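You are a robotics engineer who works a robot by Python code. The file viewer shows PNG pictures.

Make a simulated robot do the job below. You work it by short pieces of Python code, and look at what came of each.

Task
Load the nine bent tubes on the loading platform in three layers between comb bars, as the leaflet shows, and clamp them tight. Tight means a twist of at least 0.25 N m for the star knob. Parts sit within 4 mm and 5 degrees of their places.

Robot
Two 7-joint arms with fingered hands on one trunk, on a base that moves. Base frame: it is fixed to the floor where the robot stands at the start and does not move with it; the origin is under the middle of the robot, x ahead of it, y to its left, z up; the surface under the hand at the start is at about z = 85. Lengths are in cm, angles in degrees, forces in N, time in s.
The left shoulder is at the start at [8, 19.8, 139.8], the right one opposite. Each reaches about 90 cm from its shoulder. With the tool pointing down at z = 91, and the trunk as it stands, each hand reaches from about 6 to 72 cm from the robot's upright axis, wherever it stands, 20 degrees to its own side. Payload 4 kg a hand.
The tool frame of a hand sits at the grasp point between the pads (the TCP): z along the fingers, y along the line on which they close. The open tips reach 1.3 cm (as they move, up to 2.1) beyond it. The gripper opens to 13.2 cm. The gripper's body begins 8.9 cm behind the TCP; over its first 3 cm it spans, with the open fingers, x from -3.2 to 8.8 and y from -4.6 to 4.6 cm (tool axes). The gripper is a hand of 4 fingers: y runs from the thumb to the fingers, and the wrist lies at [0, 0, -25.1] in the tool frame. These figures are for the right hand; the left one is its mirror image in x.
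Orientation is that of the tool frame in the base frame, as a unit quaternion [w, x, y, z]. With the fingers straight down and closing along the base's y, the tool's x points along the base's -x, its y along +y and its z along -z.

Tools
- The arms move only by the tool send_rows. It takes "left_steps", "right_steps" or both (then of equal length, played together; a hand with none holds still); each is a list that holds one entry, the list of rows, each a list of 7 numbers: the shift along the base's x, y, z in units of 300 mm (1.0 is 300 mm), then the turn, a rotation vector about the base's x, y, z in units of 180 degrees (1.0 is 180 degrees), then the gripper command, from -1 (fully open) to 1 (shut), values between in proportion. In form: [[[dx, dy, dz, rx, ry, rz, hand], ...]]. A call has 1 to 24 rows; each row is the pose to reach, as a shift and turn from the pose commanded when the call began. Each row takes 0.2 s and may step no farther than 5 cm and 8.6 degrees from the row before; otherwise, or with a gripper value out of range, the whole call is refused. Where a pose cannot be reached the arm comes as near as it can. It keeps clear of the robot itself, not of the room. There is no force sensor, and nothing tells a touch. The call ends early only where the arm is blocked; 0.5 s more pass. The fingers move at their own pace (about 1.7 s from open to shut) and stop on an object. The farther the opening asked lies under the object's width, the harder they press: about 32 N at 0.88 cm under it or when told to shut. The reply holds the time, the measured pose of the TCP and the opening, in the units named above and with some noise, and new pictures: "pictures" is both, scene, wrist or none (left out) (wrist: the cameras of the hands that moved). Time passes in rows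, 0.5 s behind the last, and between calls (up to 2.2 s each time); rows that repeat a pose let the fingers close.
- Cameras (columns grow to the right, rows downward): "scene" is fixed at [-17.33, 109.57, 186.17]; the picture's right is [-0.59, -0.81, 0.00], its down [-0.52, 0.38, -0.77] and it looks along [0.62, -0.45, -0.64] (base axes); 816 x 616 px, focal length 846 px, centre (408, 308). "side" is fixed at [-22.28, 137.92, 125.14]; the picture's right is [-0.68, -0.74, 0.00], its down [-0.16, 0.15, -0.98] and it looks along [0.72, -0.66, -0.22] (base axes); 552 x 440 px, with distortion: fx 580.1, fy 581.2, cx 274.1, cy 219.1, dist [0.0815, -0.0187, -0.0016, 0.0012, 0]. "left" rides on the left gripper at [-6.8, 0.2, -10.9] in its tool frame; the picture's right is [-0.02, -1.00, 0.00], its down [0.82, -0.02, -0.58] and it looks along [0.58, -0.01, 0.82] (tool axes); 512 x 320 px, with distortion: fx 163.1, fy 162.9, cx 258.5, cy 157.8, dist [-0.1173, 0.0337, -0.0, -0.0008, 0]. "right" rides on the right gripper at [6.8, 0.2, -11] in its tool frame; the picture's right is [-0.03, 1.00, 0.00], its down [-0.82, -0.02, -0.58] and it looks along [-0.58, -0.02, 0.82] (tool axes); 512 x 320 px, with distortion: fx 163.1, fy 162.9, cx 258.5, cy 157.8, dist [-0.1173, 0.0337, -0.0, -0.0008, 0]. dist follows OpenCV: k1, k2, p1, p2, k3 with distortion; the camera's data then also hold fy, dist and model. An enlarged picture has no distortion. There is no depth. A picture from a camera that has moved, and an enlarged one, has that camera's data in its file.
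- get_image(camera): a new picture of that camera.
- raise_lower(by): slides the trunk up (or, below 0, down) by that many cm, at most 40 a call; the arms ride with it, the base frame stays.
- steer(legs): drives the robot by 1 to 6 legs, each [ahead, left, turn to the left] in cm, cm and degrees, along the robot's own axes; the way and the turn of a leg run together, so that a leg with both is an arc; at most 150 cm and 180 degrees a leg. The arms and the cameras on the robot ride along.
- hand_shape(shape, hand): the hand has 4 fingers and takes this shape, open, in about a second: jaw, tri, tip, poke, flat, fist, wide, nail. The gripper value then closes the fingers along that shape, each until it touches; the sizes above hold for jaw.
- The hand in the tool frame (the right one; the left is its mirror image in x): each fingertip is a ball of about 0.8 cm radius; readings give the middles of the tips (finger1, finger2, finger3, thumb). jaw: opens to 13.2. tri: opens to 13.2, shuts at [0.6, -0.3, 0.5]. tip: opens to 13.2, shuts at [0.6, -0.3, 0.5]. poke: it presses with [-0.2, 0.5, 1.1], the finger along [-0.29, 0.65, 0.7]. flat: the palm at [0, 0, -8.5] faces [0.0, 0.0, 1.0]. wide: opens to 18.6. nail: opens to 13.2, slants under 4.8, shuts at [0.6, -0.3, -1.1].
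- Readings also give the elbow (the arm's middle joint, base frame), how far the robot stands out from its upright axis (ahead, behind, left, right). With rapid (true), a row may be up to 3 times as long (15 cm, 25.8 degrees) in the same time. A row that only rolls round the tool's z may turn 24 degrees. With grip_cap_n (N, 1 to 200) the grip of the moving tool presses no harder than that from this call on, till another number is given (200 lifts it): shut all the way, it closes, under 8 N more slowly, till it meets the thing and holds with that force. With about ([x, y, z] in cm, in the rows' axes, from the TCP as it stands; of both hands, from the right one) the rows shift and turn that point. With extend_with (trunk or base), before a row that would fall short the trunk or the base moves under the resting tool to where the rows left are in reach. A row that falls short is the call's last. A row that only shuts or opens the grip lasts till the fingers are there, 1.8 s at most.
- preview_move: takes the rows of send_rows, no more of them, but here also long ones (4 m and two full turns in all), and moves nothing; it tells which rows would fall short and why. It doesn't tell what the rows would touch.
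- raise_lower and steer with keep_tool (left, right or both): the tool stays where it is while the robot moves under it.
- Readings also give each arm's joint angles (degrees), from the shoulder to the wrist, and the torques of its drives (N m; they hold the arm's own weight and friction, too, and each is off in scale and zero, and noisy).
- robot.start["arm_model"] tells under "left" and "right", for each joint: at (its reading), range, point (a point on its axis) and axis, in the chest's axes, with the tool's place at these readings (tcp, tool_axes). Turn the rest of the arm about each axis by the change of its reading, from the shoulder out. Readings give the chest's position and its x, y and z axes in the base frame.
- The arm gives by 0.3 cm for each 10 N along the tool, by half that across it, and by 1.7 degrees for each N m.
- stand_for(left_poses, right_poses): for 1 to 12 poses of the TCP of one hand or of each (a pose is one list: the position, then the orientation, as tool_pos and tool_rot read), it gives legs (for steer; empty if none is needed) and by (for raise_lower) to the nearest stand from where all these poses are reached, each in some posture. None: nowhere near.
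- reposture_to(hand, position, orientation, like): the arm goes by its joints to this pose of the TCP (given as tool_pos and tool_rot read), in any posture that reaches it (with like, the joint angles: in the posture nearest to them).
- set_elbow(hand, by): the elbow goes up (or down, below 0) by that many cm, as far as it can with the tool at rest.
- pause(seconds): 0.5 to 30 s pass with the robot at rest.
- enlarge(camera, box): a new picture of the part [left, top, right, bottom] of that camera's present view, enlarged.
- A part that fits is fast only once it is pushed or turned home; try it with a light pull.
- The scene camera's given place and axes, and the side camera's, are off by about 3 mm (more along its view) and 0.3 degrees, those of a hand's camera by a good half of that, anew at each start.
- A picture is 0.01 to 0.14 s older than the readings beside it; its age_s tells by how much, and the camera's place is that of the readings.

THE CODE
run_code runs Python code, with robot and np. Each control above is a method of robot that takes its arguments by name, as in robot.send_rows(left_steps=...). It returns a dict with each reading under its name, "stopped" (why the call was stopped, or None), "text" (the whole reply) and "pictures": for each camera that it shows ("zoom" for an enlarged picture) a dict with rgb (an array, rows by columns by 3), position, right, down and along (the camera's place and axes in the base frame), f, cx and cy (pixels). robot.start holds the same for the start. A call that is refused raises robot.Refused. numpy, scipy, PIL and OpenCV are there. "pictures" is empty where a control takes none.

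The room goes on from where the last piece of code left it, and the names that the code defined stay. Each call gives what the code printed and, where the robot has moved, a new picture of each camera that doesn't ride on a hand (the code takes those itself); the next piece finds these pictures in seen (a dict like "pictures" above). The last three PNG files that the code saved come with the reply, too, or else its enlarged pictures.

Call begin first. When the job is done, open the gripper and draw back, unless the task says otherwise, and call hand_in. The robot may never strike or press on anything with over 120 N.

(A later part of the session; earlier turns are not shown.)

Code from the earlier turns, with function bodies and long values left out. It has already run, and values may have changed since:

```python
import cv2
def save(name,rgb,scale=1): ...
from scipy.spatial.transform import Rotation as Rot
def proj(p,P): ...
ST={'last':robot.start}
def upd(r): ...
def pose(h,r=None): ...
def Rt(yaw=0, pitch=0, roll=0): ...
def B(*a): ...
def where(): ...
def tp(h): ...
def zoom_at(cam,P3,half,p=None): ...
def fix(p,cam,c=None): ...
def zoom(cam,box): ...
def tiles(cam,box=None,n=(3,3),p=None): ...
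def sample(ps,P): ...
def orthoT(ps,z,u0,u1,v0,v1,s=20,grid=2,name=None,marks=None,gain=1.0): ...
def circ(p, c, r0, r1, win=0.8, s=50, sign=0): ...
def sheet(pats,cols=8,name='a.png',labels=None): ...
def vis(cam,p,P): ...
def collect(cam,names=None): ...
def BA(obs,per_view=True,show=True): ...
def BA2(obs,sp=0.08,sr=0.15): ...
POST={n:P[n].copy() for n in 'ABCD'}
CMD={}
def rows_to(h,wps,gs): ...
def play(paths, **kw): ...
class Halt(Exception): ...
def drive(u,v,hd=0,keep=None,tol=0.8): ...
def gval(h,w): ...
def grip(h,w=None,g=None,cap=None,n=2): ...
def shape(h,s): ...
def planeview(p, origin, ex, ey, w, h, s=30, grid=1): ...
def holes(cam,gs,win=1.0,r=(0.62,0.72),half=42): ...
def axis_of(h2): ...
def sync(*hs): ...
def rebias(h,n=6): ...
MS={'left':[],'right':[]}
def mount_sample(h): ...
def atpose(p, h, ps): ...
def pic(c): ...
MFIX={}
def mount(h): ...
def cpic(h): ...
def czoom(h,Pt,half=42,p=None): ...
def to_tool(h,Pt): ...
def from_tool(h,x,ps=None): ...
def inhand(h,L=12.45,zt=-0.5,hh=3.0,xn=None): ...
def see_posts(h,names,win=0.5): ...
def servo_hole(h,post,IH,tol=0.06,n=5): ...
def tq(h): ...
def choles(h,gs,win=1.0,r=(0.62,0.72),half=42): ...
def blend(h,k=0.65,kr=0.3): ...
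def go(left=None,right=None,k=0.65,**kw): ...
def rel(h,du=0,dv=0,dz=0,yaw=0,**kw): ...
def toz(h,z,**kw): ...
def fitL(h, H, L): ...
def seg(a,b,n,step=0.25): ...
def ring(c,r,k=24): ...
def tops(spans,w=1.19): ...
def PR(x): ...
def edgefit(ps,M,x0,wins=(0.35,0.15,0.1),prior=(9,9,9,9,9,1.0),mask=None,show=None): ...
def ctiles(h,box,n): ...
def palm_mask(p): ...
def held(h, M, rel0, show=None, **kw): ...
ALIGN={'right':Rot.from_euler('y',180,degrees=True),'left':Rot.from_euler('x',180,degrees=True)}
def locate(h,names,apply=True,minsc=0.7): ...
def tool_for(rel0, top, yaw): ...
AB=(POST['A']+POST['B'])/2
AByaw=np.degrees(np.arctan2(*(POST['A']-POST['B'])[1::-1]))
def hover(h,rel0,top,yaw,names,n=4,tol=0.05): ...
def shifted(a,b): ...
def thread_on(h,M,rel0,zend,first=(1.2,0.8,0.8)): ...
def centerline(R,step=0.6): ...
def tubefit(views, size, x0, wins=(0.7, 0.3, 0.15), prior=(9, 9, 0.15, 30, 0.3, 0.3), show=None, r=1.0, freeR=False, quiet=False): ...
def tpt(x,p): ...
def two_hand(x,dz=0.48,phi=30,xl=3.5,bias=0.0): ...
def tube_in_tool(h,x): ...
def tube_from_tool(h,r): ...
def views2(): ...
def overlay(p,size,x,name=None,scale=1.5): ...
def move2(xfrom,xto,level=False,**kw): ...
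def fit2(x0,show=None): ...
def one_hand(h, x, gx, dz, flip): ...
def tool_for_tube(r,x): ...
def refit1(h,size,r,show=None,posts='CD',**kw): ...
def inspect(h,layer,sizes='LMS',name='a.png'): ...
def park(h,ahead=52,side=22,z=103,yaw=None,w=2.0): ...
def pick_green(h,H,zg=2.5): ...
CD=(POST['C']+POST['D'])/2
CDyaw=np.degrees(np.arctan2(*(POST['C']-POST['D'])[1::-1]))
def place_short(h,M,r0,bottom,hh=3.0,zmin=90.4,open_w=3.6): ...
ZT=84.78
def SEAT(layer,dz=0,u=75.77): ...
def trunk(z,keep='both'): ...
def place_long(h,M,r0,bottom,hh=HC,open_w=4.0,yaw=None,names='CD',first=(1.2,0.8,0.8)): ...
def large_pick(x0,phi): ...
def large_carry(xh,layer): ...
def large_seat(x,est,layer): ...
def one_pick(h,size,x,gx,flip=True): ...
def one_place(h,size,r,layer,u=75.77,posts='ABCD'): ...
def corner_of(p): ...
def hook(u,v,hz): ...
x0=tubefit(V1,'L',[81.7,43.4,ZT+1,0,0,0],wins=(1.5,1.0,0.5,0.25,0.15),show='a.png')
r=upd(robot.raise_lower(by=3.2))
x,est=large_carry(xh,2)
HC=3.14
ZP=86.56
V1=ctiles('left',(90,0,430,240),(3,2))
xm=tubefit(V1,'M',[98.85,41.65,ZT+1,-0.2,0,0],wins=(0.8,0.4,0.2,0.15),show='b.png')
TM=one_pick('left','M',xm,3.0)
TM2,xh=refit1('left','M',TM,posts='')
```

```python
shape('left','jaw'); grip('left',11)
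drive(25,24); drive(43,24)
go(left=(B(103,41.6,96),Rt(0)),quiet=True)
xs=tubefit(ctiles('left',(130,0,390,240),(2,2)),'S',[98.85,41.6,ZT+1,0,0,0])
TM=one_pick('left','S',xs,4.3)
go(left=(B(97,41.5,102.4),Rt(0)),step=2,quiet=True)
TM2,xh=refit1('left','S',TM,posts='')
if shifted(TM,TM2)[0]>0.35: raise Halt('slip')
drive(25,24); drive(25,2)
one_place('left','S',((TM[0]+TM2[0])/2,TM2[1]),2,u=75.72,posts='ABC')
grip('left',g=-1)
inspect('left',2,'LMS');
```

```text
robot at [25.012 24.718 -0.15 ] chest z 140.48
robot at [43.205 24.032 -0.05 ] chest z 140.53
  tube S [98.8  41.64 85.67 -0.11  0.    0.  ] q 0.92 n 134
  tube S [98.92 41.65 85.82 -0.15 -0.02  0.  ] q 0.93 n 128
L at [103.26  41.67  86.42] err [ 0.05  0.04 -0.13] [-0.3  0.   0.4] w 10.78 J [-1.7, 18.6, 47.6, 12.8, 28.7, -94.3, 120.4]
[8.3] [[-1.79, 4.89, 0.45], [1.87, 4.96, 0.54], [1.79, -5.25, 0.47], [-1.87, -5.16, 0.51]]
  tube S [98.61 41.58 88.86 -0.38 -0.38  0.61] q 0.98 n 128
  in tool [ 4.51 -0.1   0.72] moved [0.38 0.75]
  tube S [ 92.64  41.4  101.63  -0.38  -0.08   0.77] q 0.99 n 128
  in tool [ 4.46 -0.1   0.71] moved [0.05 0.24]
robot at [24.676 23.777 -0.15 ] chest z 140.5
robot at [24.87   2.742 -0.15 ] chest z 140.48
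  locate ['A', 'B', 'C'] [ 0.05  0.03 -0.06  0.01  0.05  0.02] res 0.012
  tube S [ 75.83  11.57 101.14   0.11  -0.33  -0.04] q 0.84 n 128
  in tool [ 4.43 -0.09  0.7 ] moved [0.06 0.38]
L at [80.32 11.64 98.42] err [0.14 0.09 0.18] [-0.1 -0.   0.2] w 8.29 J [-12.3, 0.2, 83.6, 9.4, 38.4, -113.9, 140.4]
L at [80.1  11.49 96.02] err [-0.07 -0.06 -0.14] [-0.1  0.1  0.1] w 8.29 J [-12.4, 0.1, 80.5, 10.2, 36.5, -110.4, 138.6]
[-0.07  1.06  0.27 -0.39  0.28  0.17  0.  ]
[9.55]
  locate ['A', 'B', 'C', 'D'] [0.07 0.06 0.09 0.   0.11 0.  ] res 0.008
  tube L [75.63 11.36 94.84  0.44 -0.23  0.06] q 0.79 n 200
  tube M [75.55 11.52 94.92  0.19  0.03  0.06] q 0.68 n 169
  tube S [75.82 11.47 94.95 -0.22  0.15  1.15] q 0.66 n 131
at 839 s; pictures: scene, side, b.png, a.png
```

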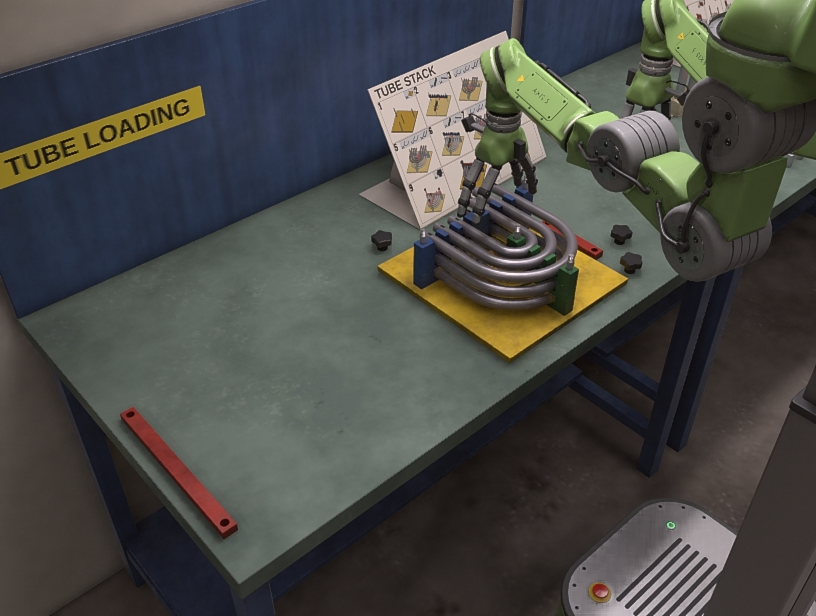

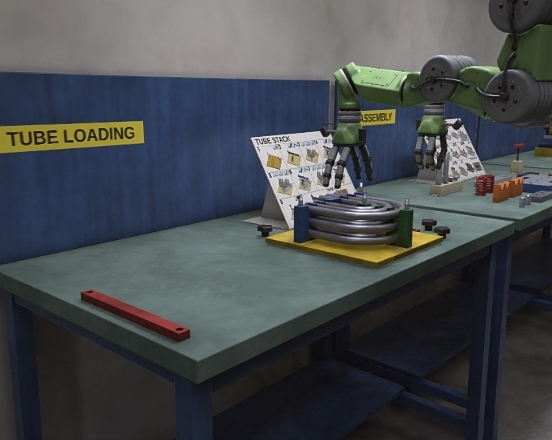

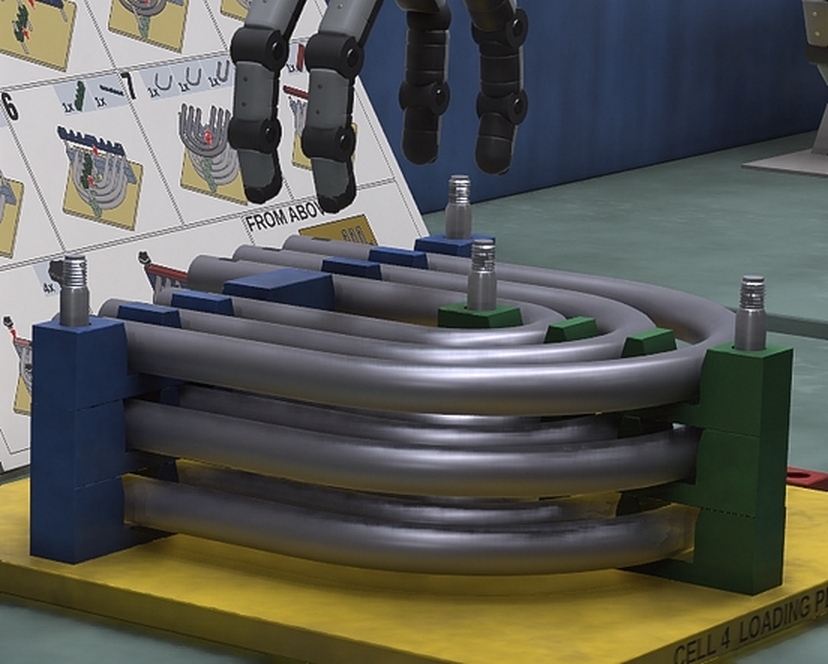

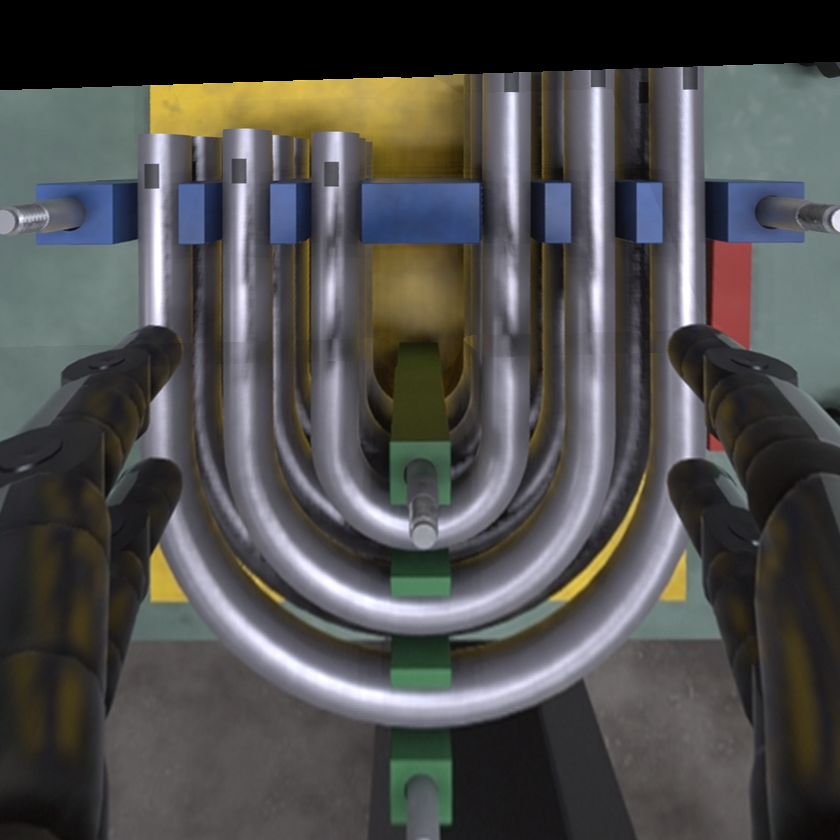

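```python
def bar(L,e): return tops([(-L/2-e,L/2+e)],1.18)+ring([L/2,0,0],.68)+ring([-L/2,0,0],.68)
RED_S=bar(12.45,1.23); RED_L=bar(27.74,1.23); HR=1.45
go(left=(B(77,26,103),Rt(-90)),quiet=True,gl=gval('left',3)); go(left=(B(76,36,103),Rt(-180)),quiet=True)
go(right=(B(75,-13,98),Rt(0)),gr=gval('right',10),quiet=True)
go(right=(B(76.8,-11.9,90.5),Rt(0)),step=2)
TS=ctiles('right',(200,0,420,245),(2,3))
xb,q,n=edgefit(TS,RED_S,[76.76,-8.1,86.22,-1.25,0,0],wins=(0.5,0.2,0.1),prior=(9,9,9,9,.3,.3)); print(np.round(xb,2),q,n)
orthoT(TS,86.4,68,86,-14,0,s=45,grid=1,name='a.png'); print(ST['last']['right_fingertips'])
```

```text
R at [ 76.84 -11.71  90.8 ] err [0.04 0.19 0.3 ] [ 0.  0. -0.] w 9.84 J [-7.2, -4.6, 49.1, 55.2, 137.0, 123.8, 54.0]
[76.81 -7.95 86.16 -1.46 -1.61 -0.01] 0.7884615384615384 208
[[1.74, 5.8, 0.5], [-1.8, 5.8, 0.44], [-1.8, -5.8, 0.51], [1.75, -5.82, 0.64]]
at 851 s; pictures: scene, side, a.png
```

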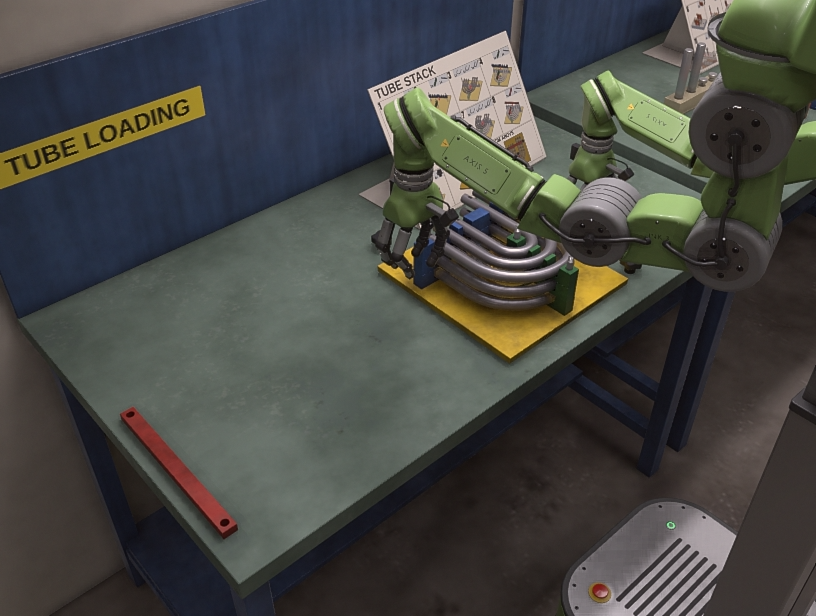

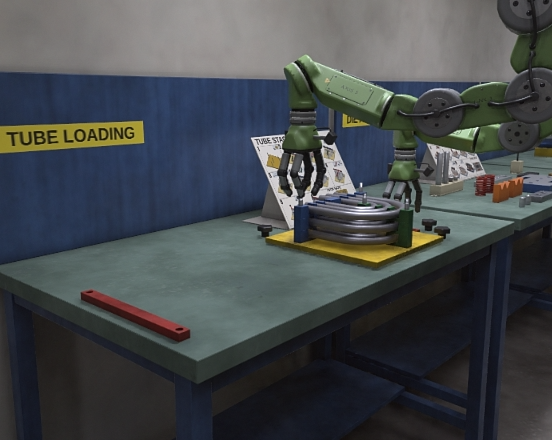

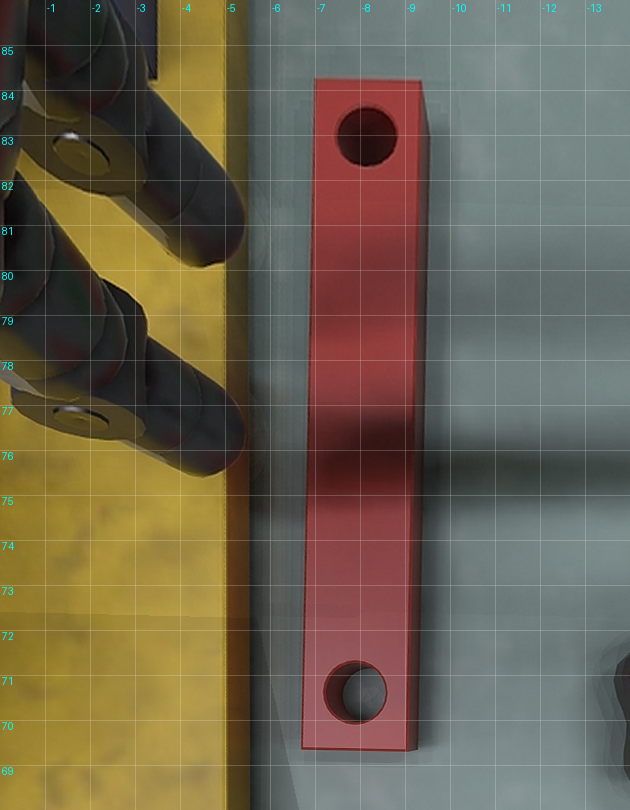

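```python
go(right=(B(76.8,-11.78,87.15),Rt(0)),step=0.7); print(ST['last']['right_fingertips'])
rel('right',0,-0.6,0,step=0.3,k=0,quiet=True); rel('right',0,-0.3,-0.45,step=0.3,k=0,quiet=True); rel('right',0,-2.5,0,step=0.5,k=0,quiet=True)
rel('right',0,0.4,0,k=0,quiet=True); rel('right',0,0,5,step=1.2,quiet=True)
go(right=(B(76.8,-11.4,92),Rt(0)),gr=gval('right',3.8),quiet=True)
H,pats=choles('right',[[70.55,-11.3,86.22],[83,-11.5,86.22]],win=1.2,r=(0.63,0.72)); sheet(pats,2,'a.png')
H=fitL('right',H,12.45); c,a,L=axis_of(H); print(c,a)
save('b.png',pic('right')['rgb'],2)
```

```text
R at [ 76.77 -11.7   87.12] err [-0.03  0.08 -0.03] [ 0.1 -0.  -0.1] w 9.85 J [-7.3, -2.6, 43.1, 54.5, 141.1, 116.5, 58.2]
[[1.74, 5.8, 0.5], [-1.8, 5.8, 0.44], [-1.8, -5.8, 0.51], [1.75, -5.82, 0.64]]
  circle [ 70.63 -11.29  86.22] r 0.72 sc 1.10
  circle [ 83.07 -11.28  86.22] r 0.67 sc 1.31
[ 76.861 -11.287  86.195] 0.0341254604245042
at 860 s; pictures: scene, side, a.png, b.png
```

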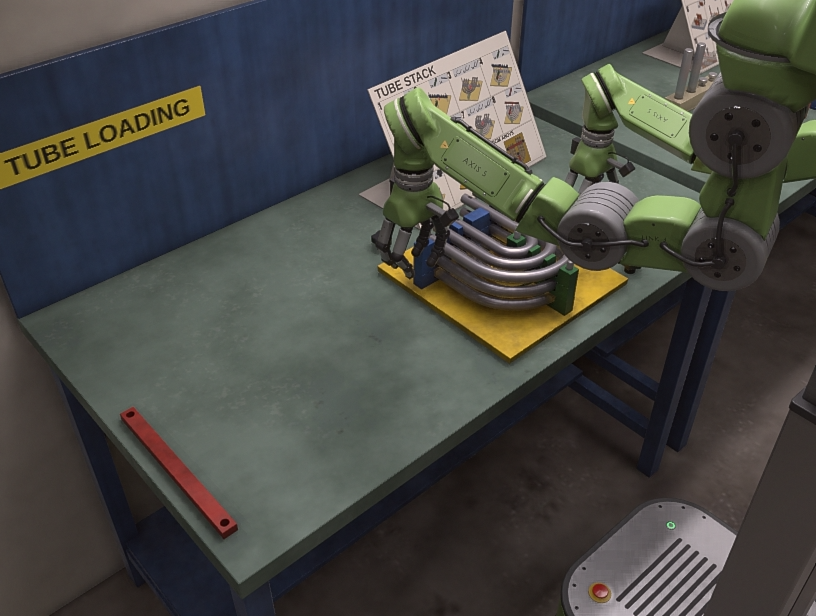

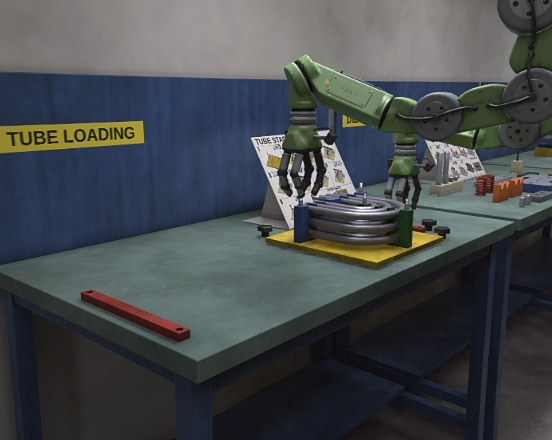

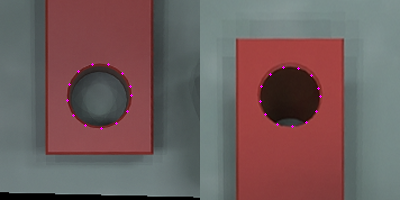

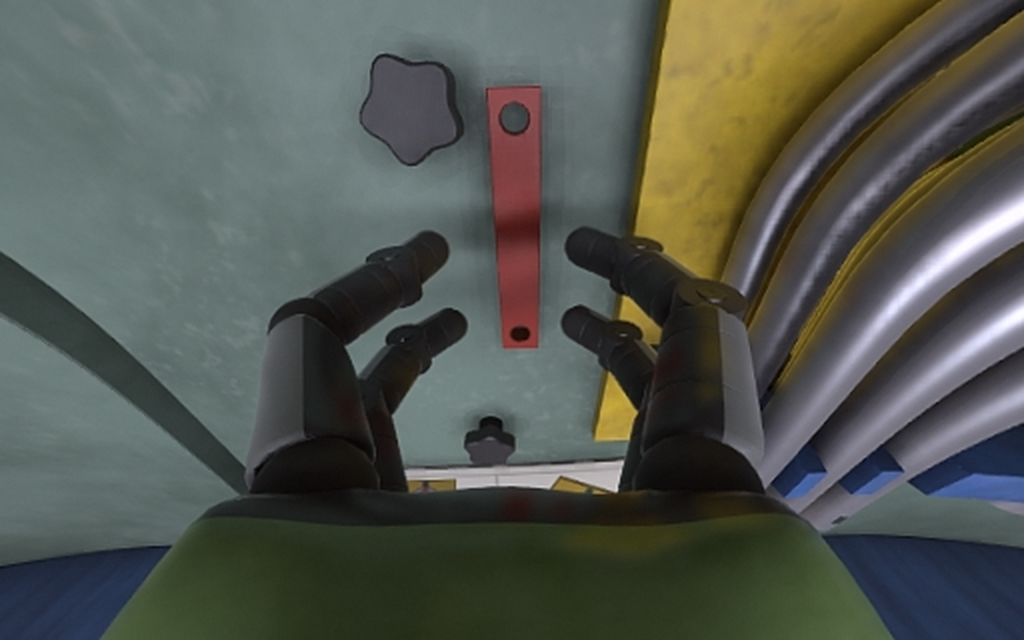

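```python
go(right=(B(c[0],c[1],86.3),Rt(a)),step=1.0); print(ST['last']['right_fingertips'])
r0=held('right',RED_S,(np.array([0,0,0.05]),ALIGN['right']))
print(grip('right',g=1,cap=20), ST['last']['right_fingertips'])
rel('right',dz=4,step=1.0,quiet=True)
HS=held('right',RED_S,r0,show='c.png')
toz('right',102.8,step=2,quiet=True)
go(right=(B(74,0,102.8),Rt(0)),quiet=True)
drive(20,12)
print(tp('left'),tp('right'))
```

```text
R at [ 76.94 -11.35  86.41] err [ 0.08 -0.06  0.11] [0.  0.  0.2] w 3.69 J [-7.7, -1.5, 42.7, 52.2, 142.4, 114.2, 59.5]
[[1.73, 2.54, 0.47], [-1.86, 2.67, 0.43], [-1.84, -2.81, 0.48], [1.78, -2.68, 0.61]]
  held at [ 76.72 -11.27  86.4   -0.24   0.69  -0.03] q 0.84 n 208 tool [ 0.19  0.06 -0.03] [0.03 0.69 0.33]
[1.98] [[1.8, 1.8, 0.48], [-1.81, 1.82, 0.51], [-1.81, -1.62, 0.43], [1.81, -1.56, 0.52]]
  held at [ 76.71 -11.32  90.28  -0.19   1.    -0.07] q 0.86 n 208 tool [ 0.22  0.06 -0.09] [0.04 0.97 0.34]
robot at [20.402 11.876 -0.45 ] chest z 140.75
[ 70.916  45.705 102.8  ] [ 68.811   9.634 103.01 ]
at 871 s; pictures: scene, side, c.png
```

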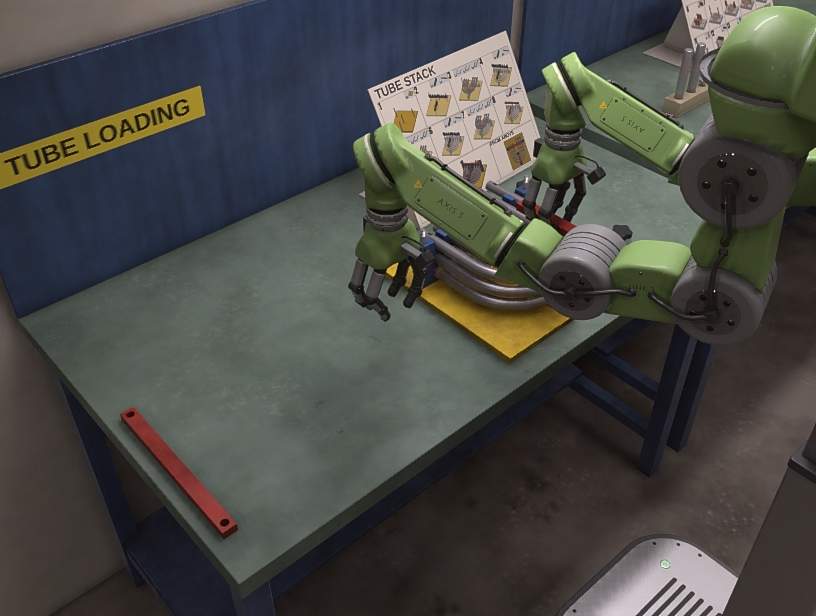

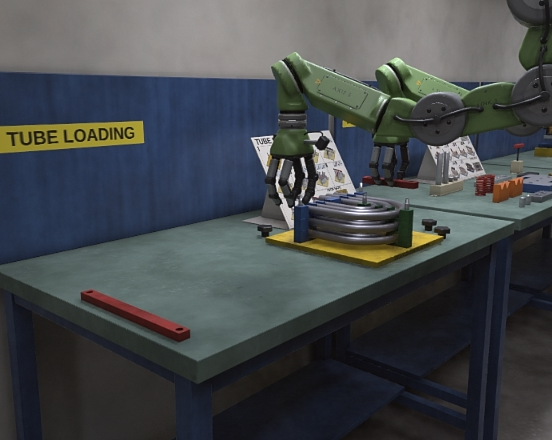

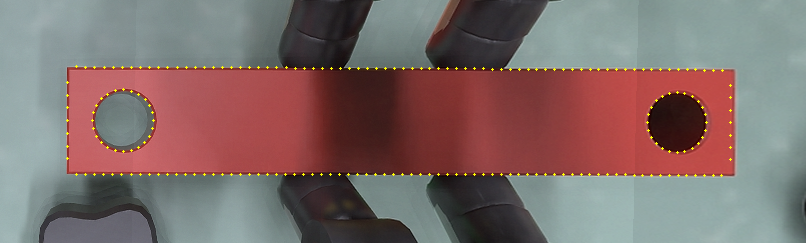

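```python
def flat(h,r):
    e=(r[1]*ALIGN[h].inv()).as_euler('xyz',degrees=True); return r[0],Rot.from_euler('z',e[2],degrees=True)*ALIGN[h]
h='right'; r0=flat(h,HS); hh=HR
go(**{h:tool_for(r0,[CD[0],CD[1]-2.2,99.8+hh],CDyaw)},quiet=True)
pats=locate(h,'CD'); r0=held(h,RED_S,r0,prior=(9,9,9,9,.2,.2))
IH,p2=inhand(h,zt=r0[0][2],hh=hh,xn=6.4)
go(**{h:tool_for(r0,[CD[0],CD[1],99.7+hh],CDyaw)},step=1,quiet=True,k=0,hold=2)
ok,p3=servo_hole(h,'D',IH); sheet(pats+p2+p3,6,'a.png')
if not ok: raise Halt('not centred')
cur=thread_on(h,RED_S,r0,ZP+3*HC+hh+r0[0][2]+0.15,first=(1.2,0.8,0.7))
print(grip(h,3.6)); toz(h,103,step=2,quiet=True)
save('b.png',zoom_at('side',B(72,11.4,95),55)['rgb'],1.5)
```

```text
locate ['C', 'D'] [-0.01 -0.03 -0.08 -0.01  0.01  0.  ] res 0.005
  held at [ 68.62   9.15 101.05   0.1    0.39   0.03] q 0.69 n 208 tool [ 0.21  0.05 -0.08] [0.   0.41 0.31]
{'nt': array([ 6.39,  0.08, -0.08]), 'nb': array([6.31, 0.05, 1.37]), 'ft': array([-6.06,  0.03,  0.06])} r [0.713 0.74  0.666] sc [1.06 0.98 1.43]
  post D [62.31 11.51 98.95] d [-0.1   0.11] r 0.395 sc 1.62
  off [-0.24  0.14 -0.7 ]
  post D [62.42 11.33 98.95] d [ 0.02 -0.08] r 0.397 sc 1.75
  off [ 0.    0.05 -0.71]
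  held at [68.51 11.31 99.96  0.2   0.16 -0.15] q 0.67 n 208 tool [ 0.21  0.05 -0.09] [0.22 0.49 0.18]
  z 99.87 dz err 0.12 shift 0.02 0.27 tq [-0.  -1.   0.1  0.2  0.  -0.   0. ]
  held at [68.5  11.31 99.16  0.11  0.2  -0.02] q 0.65 n 208 tool [ 0.21  0.05 -0.09] [0.08 0.52 0.28]
  z 99.07 dz err 0.09 shift 0.01 0.14 tq [-0.1 -0.4 -0.4 -0.4 -0.1 -0.1  0. ]
  held at [68.5  11.31 98.48  0.05  0.26 -0.22] q 0.64 n 204 tool [ 0.21  0.05 -0.11] [0.29 0.59 0.34]
  z 98.37 dz err 0.1 shift 0.03 0.34 tq [ 0.1 -1.7 -0.5  0.1 -0.3 -0.2  0. ]
  held at [68.49 11.32 97.6   0.17  0.11 -0.34] q 0.60 n 207 tool [ 0.22  0.06 -0.09] [0.4  0.43 0.22]
  z 97.5 dz err 0.18 shift 0.02 0.42 tq [ 0.1 -2.8 -2.7 -1.8 -0.2 -0.1  0. ]
[3.64]
at 881 s; pictures: scene, side, a.png, b.png
```

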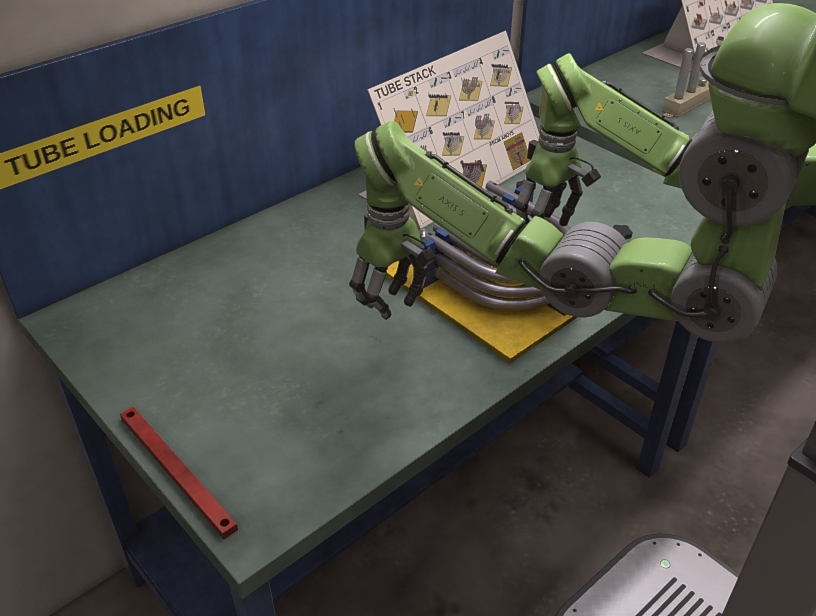

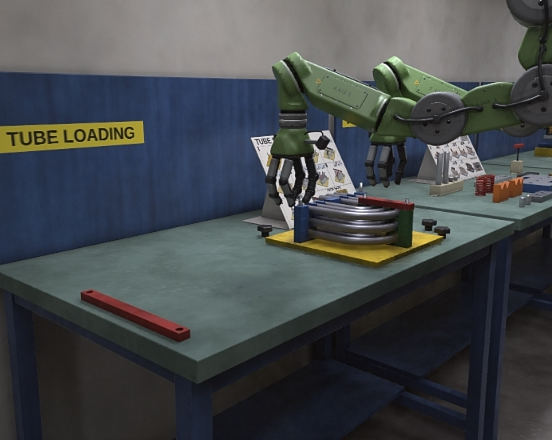

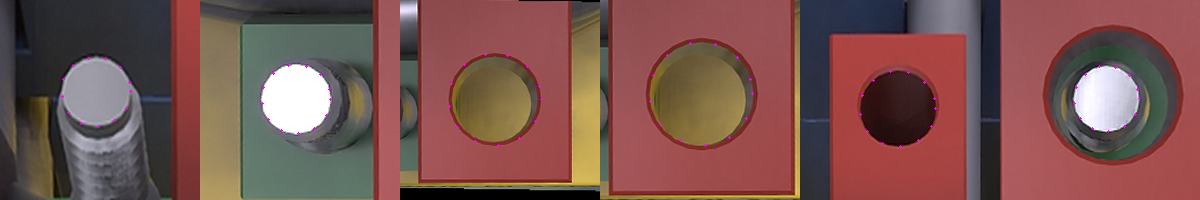

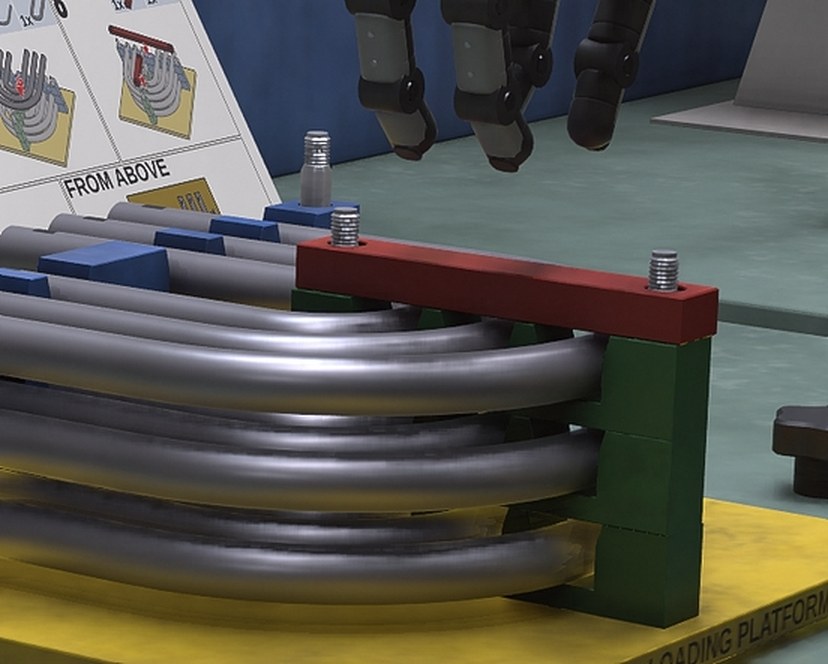

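```python
park('right',ahead=52,side=22,z=103); park('left',ahead=52,side=26,z=102.5)
drive(24,54)
go(left=(B(70.5,82.5,97),Rt(-180)),gl=gval('left',3.8),quiet=True)
H,pats=choles('left',[[64.4,82.5,86.22],[92.1,82.6,86.22]],win=1.0,r=(0.63,0.72)); sheet(pats,2,'a.png')
print(axis_of(H)); H=fitL('left',H,27.74); c,a,L=axis_of(H); print(c,a)
go(left=(B(c[0],c[1],91),Rt(-180+a)),quiet=True)
go(left=(B(c[0],c[1],86.3),Rt(-180+a)),step=1.0,hold=2)
r0=held('left',RED_L,(to_tool('left',[c[0],c[1],86.22]),ALIGN['left']),prior=(9,9,.1,9,.2,.2),show='b.png')
```

```text
L at [ 72.41  37.41 102.57] err [-0.02 -0.42  0.07] [ 0.1  0.1 -0.1] w 1.98 J [7.9, -8.0, 72.4, 45.9, 55.9, -142.7, -41.8]
robot at [23.79  54.199 -0.45 ] chest z 141.3
  circle [64.28 82.4  86.22] r 0.68 sc 1.15
  circle [91.97 82.42 86.22] r 0.65 sc 1.12
(array([78.126, 82.41 , 86.22 ]), np.float64(0.033105116331689395), np.float64(27.696534260433868))
[78.148 82.41  86.186] 0.03310511633168646
L at [78.25 82.48 86.38] err [0.1  0.07 0.08] [-0.1  0.   0.1] w 3.78 J [11.3, 6.0, 40.3, 43.2, 35.0, -108.7, -65.9]
  held at [77.91 82.29 86.23  0.13 -0.27 -0.03] q 0.94 n 270 tool [-0.3   0.16  0.12] [-0.    0.27 -0.08]
at 894 s; pictures: scene, side, a.png, b.png
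```

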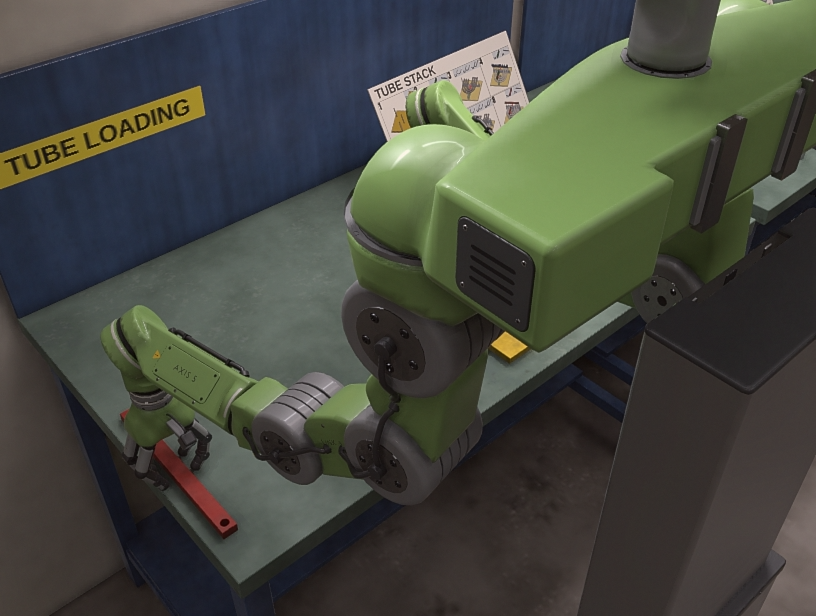

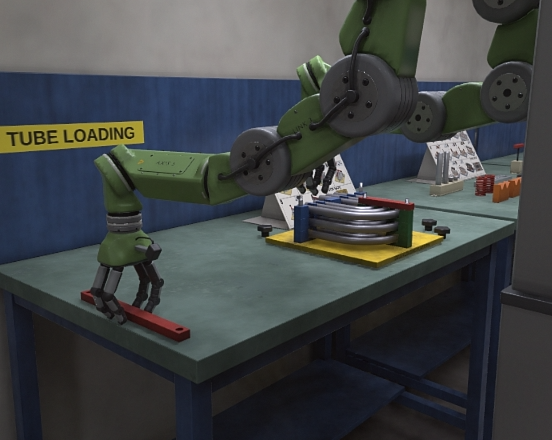

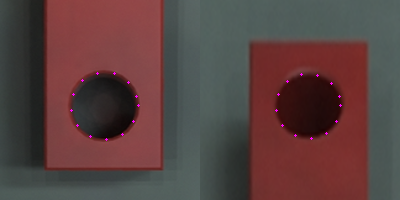

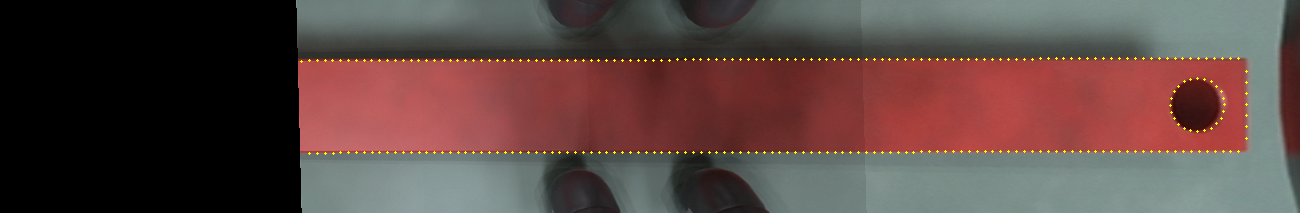

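```python
print(grip('left',g=1,cap=25), ST['last']['left_fingertips'])
rel('left',dz=4,step=1.0,quiet=True)
HL=held('left',RED_L,r0,prior=(.3,9,9,9,9,.2))
go(left=(B(78,76,100),Rt(-180)),quiet=True)
go(left=(B(82,66,102.6),Rt(-90)),ang=5,quiet=True)
drive(26,3)
HL=held('left',RED_L,HL,prior=(.3,9,9,9,9,.2))
h='left'; hh=HR
go(left=tool_for(HL,[AB[0]-3.2,AB[1],99.9+hh],AByaw),quiet=True)
p1=locate(h,'ACD')
p2=hover(h,HL,[AB[0],AB[1],99.6+hh],AByaw,'CD',tol=0.07)
def side_check(z):
    ims=[]
    for n in 'AB':
        for cam,half in (('side',30),('scene',40)):
            p=zoom_at(cam,B(POST[n]),half); P3=np.r_[POST[n][:2],z]
            im=cv2.resize(p['rgb'],None,fx=1,fy=1)
            for t in np.arange(0,6.28,0.35):
                a=proj(p,B(P3+0.7*np.array([np.cos(t),np.sin(t),0])))[0]; cv2.circle(im,(int(round(a[0])),int(round(a[1]))),1,(0,255,255),-1)
                a=proj(p,B(POST[n]+0.4*np.array([np.cos(t),np.sin(t),0])))[0]; cv2.circle(im,(int(round(a[0])),int(round(a[1]))),1,(255,0,255),-1)
            c=proj(p,B(POST[n]+[0,0,1]))[0].astype(int); ims.append(cv2.resize(im[c[1]-110:c[1]+110,c[0]-90:c[0]+90],None,fx=2,fy=2,interpolation=cv2.INTER_CUBIC))
    save('b.png',np.hstack(ims))
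side_check(99.6+hh)
```

```text
[1.85] [[-1.82, 2.1, 0.54], [1.71, 2.01, 0.59], [1.79, -1.68, 0.6], [-1.83, -1.7, 0.56]]
  held at [77.86 82.35 90.4   0.78 -0.17 -0.02] q 0.82 n 270 tool [-0.33  0.18 -0.05] [ 0.    0.2  -0.72]
robot at [25.791  2.911 -0.75 ] chest z 140.73
  held at [ 84.39  14.51 102.42  90.9   -0.46   0.09] q 0.79 n 269 tool [-0.41  0.17  0.01] [ 0.    0.54 -0.9 ]
  locate ['C', 'D'] [ 0.04 -0.16  0.03 -0.01  0.06  0.01] res 0.009
  locate ['C', 'D'] [ 0.06  0.08 -0.11  0.   -0.09 -0.02] res 0.007
  left over [0.11 0.11 0.01] [ 0.05 -0.14 -0.01]
  locate ['C', 'D'] [-0.08 -0.07 -0.09 -0.   -0.1   0.05] res 0.01
  left over [-0.08 -0.07 -0.09] [ 0.01 -0.1   0.05]
  locate ['C', 'D'] [-0.03  0.01  0.14 -0.    0.11 -0.02] res 0.008
  left over [-0.03  0.01  0.14] [-0.01  0.11 -0.02]
at 911 s; pictures: scene, side, b.png
```

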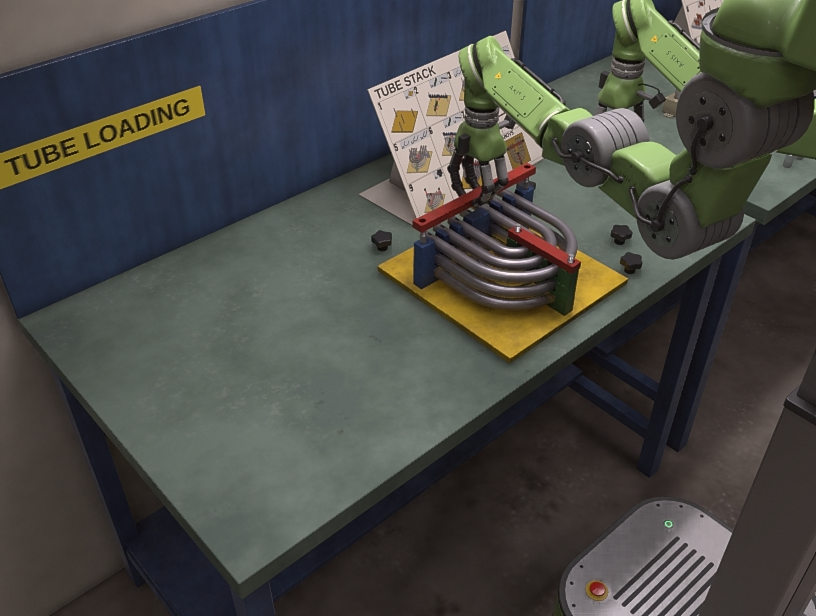

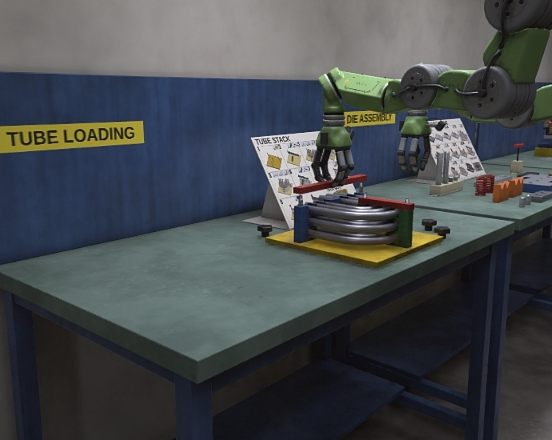

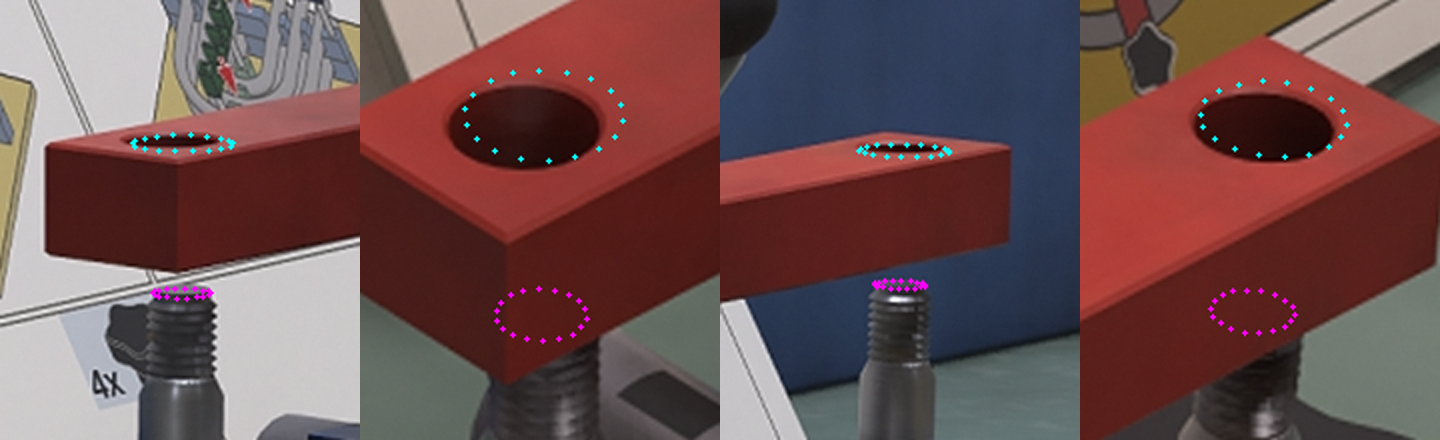

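```python
rel('left',0,-0.13,0,k=0,quiet=True,hold=2)
tq0=tq('left')
for dz in (1.15,0.8,0.7):
    rel('left',dz=-dz,step=0.4,k=0,quiet=True); cur=held('left',RED_L,HL,prior=(.3,9,9,9,9,.2)); print(np.round(shifted(cur,HL),2),np.round(tq('left')-tq0,1),pose('left')[0][2]-CMD['left'][0][2])
    if shifted(cur,HL)[0]>0.25 or shifted(cur,HL)[1]>1.6: raise Halt('shift')
toz('left',97.72,step=0.4,k=0); print(np.round(tq('left')-tq0,1))
print(grip('left',3.6)); toz('left',103,step=2,quiet=True)
save('b.png',zoom_at('side',B(78,11.4,95),60)['rgb'],1.5)
ims=[zoom_at('side',B(98.5+3,22,86.3),14)['rgb'],zoom_at('side',B(62.5,-9.5,86.3),14)['rgb']]; save('c.png',np.hstack(ims))
```

```text
held at [ 85.22  11.38 100.03  89.99   0.33   0.11] q 0.82 n 269 tool [-0.35  0.16  0.01] [ 0.01  0.21 -0.84]
[0.06 0.34] [-0.1  0.1 -0.1  0.4 -0.1  0.1 -0. ] -0.11958226794756399
  held at [85.22 11.33 99.22 90.01  0.12  0.11] q 0.82 n 269 tool [-0.4   0.17  0.03] [ 0.01  0.42 -0.86]
[0.03 0.12] [ 0.3 -1.4 -0.5  0.1 -0.1 -0.2  0. ] 0.020417732052436577
  held at [85.23 11.34 98.51 90.16  0.04  0.11] q 0.84 n 265 tool [-0.4   0.17  0.03] [ 0.    0.5  -1.01]
[0.03 0.12] [ 0.  -4.4 -1.6 -0.5 -0.2 -1.   0. ] 0.130417732052436
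L at [84.94 11.62 97.87] err [-0.12 -0.12  0.15] [ 0.5 -0.  -0.1] w 1.9 J [-11.3, 13.0, 64.5, 16.9, 38.6, -115.7, 49.3]
[ 1.4 -2.9 -2.  -0.8 -0.5 -1.   0. ]
[3.68]
at 919 s; pictures: scene, side, b.png, c.png
```

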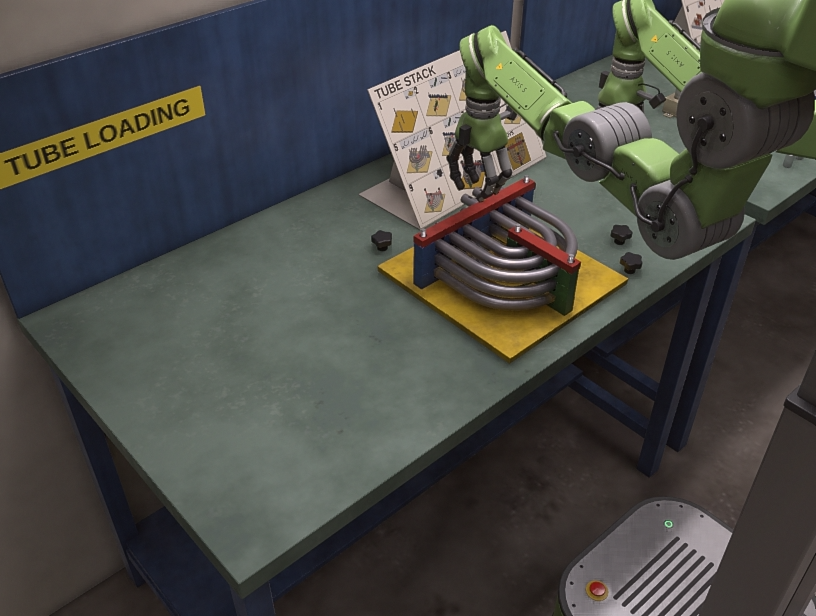

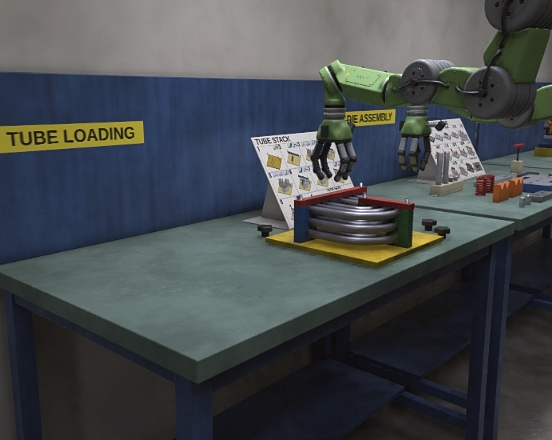

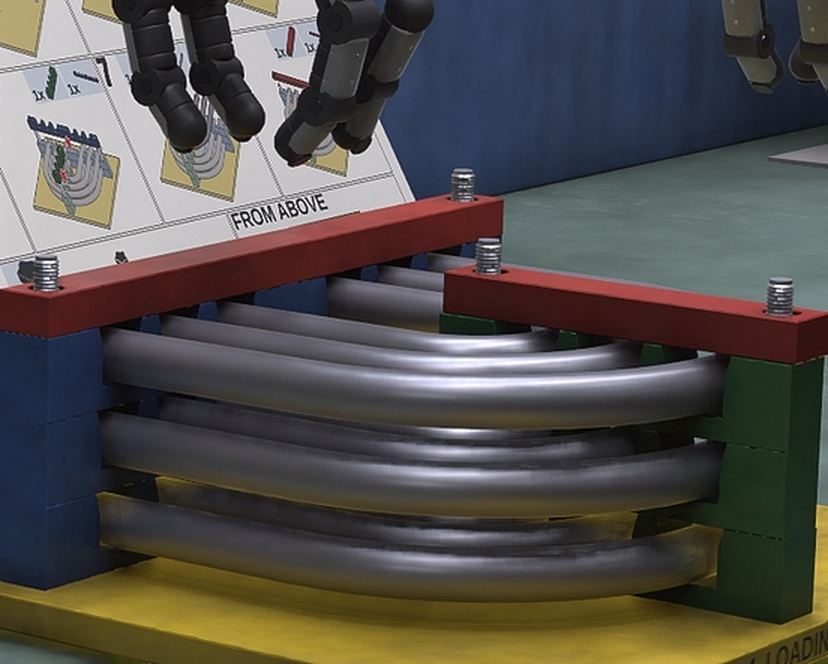

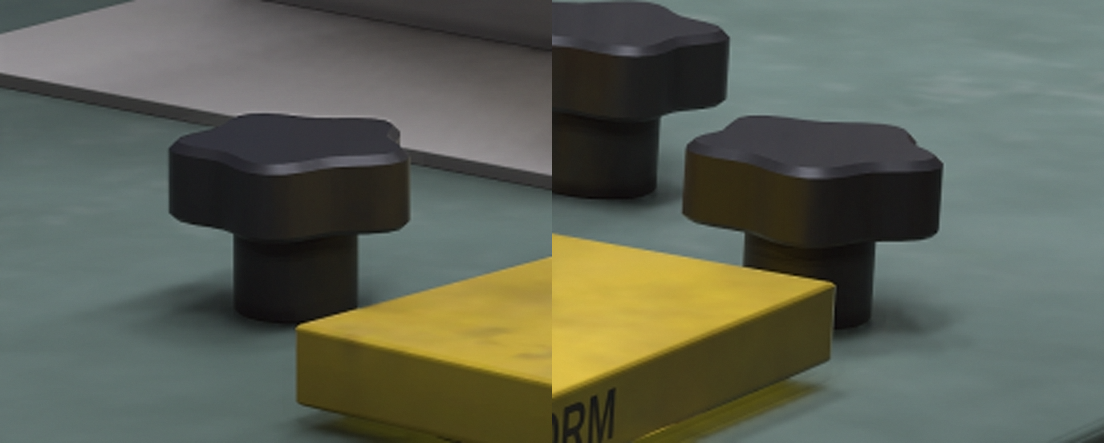

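```python
for h in MS: MFIX[h]=mount(h); print(h,len(MS[h]),MFIX[h][0])
go(left=(B(80,24,103),Rt(-140)),quiet=True,gl=gval('left',2)); go(left=(B(76,42,103),Rt(-180)),quiet=True)
drive(20,6)
go(right=(B(76.9,-15.6,93),Rt(0)),gr=gval('right',6.0))
ZK=ZT+3.0
z1=czoom('right',[70.1,-15.6,ZK],42); a=orthoT(z1,ZK,67,73.2,-18.7,-12.5,s=90,grid=1)
go(right=(B(70.1,-15.6,92),Rt(0)))
z2=czoom('right',[70.1,-15.6,ZK],42); b=orthoT(z2,ZK,67,73.2,-18.7,-12.5,s=90,grid=1)
save('a.png',np.hstack([a,b]))
```

```text
left 108 [ -6.814   0.156 -10.876]
right 61 [  6.86    0.147 -11.021]
robot at [19.785  5.847 -0.35 ] chest z 140.57
R at [ 77.11 -15.79  92.76] err [ 0.21 -0.19 -0.24] [-0.  -0.1 -0.2] w 5.96 J [1.7, 9.2, 43.3, 46.9, 137.4, 123.0, 45.3]
R at [ 70.33 -15.75  91.76] err [ 0.23 -0.15 -0.24] [-0.  -0.2 -0.2] w 5.96 J [2.0, -8.8, 51.8, 59.4, 134.5, 127.8, 42.1]
at 930 s; pictures: scene, side, a.png
```

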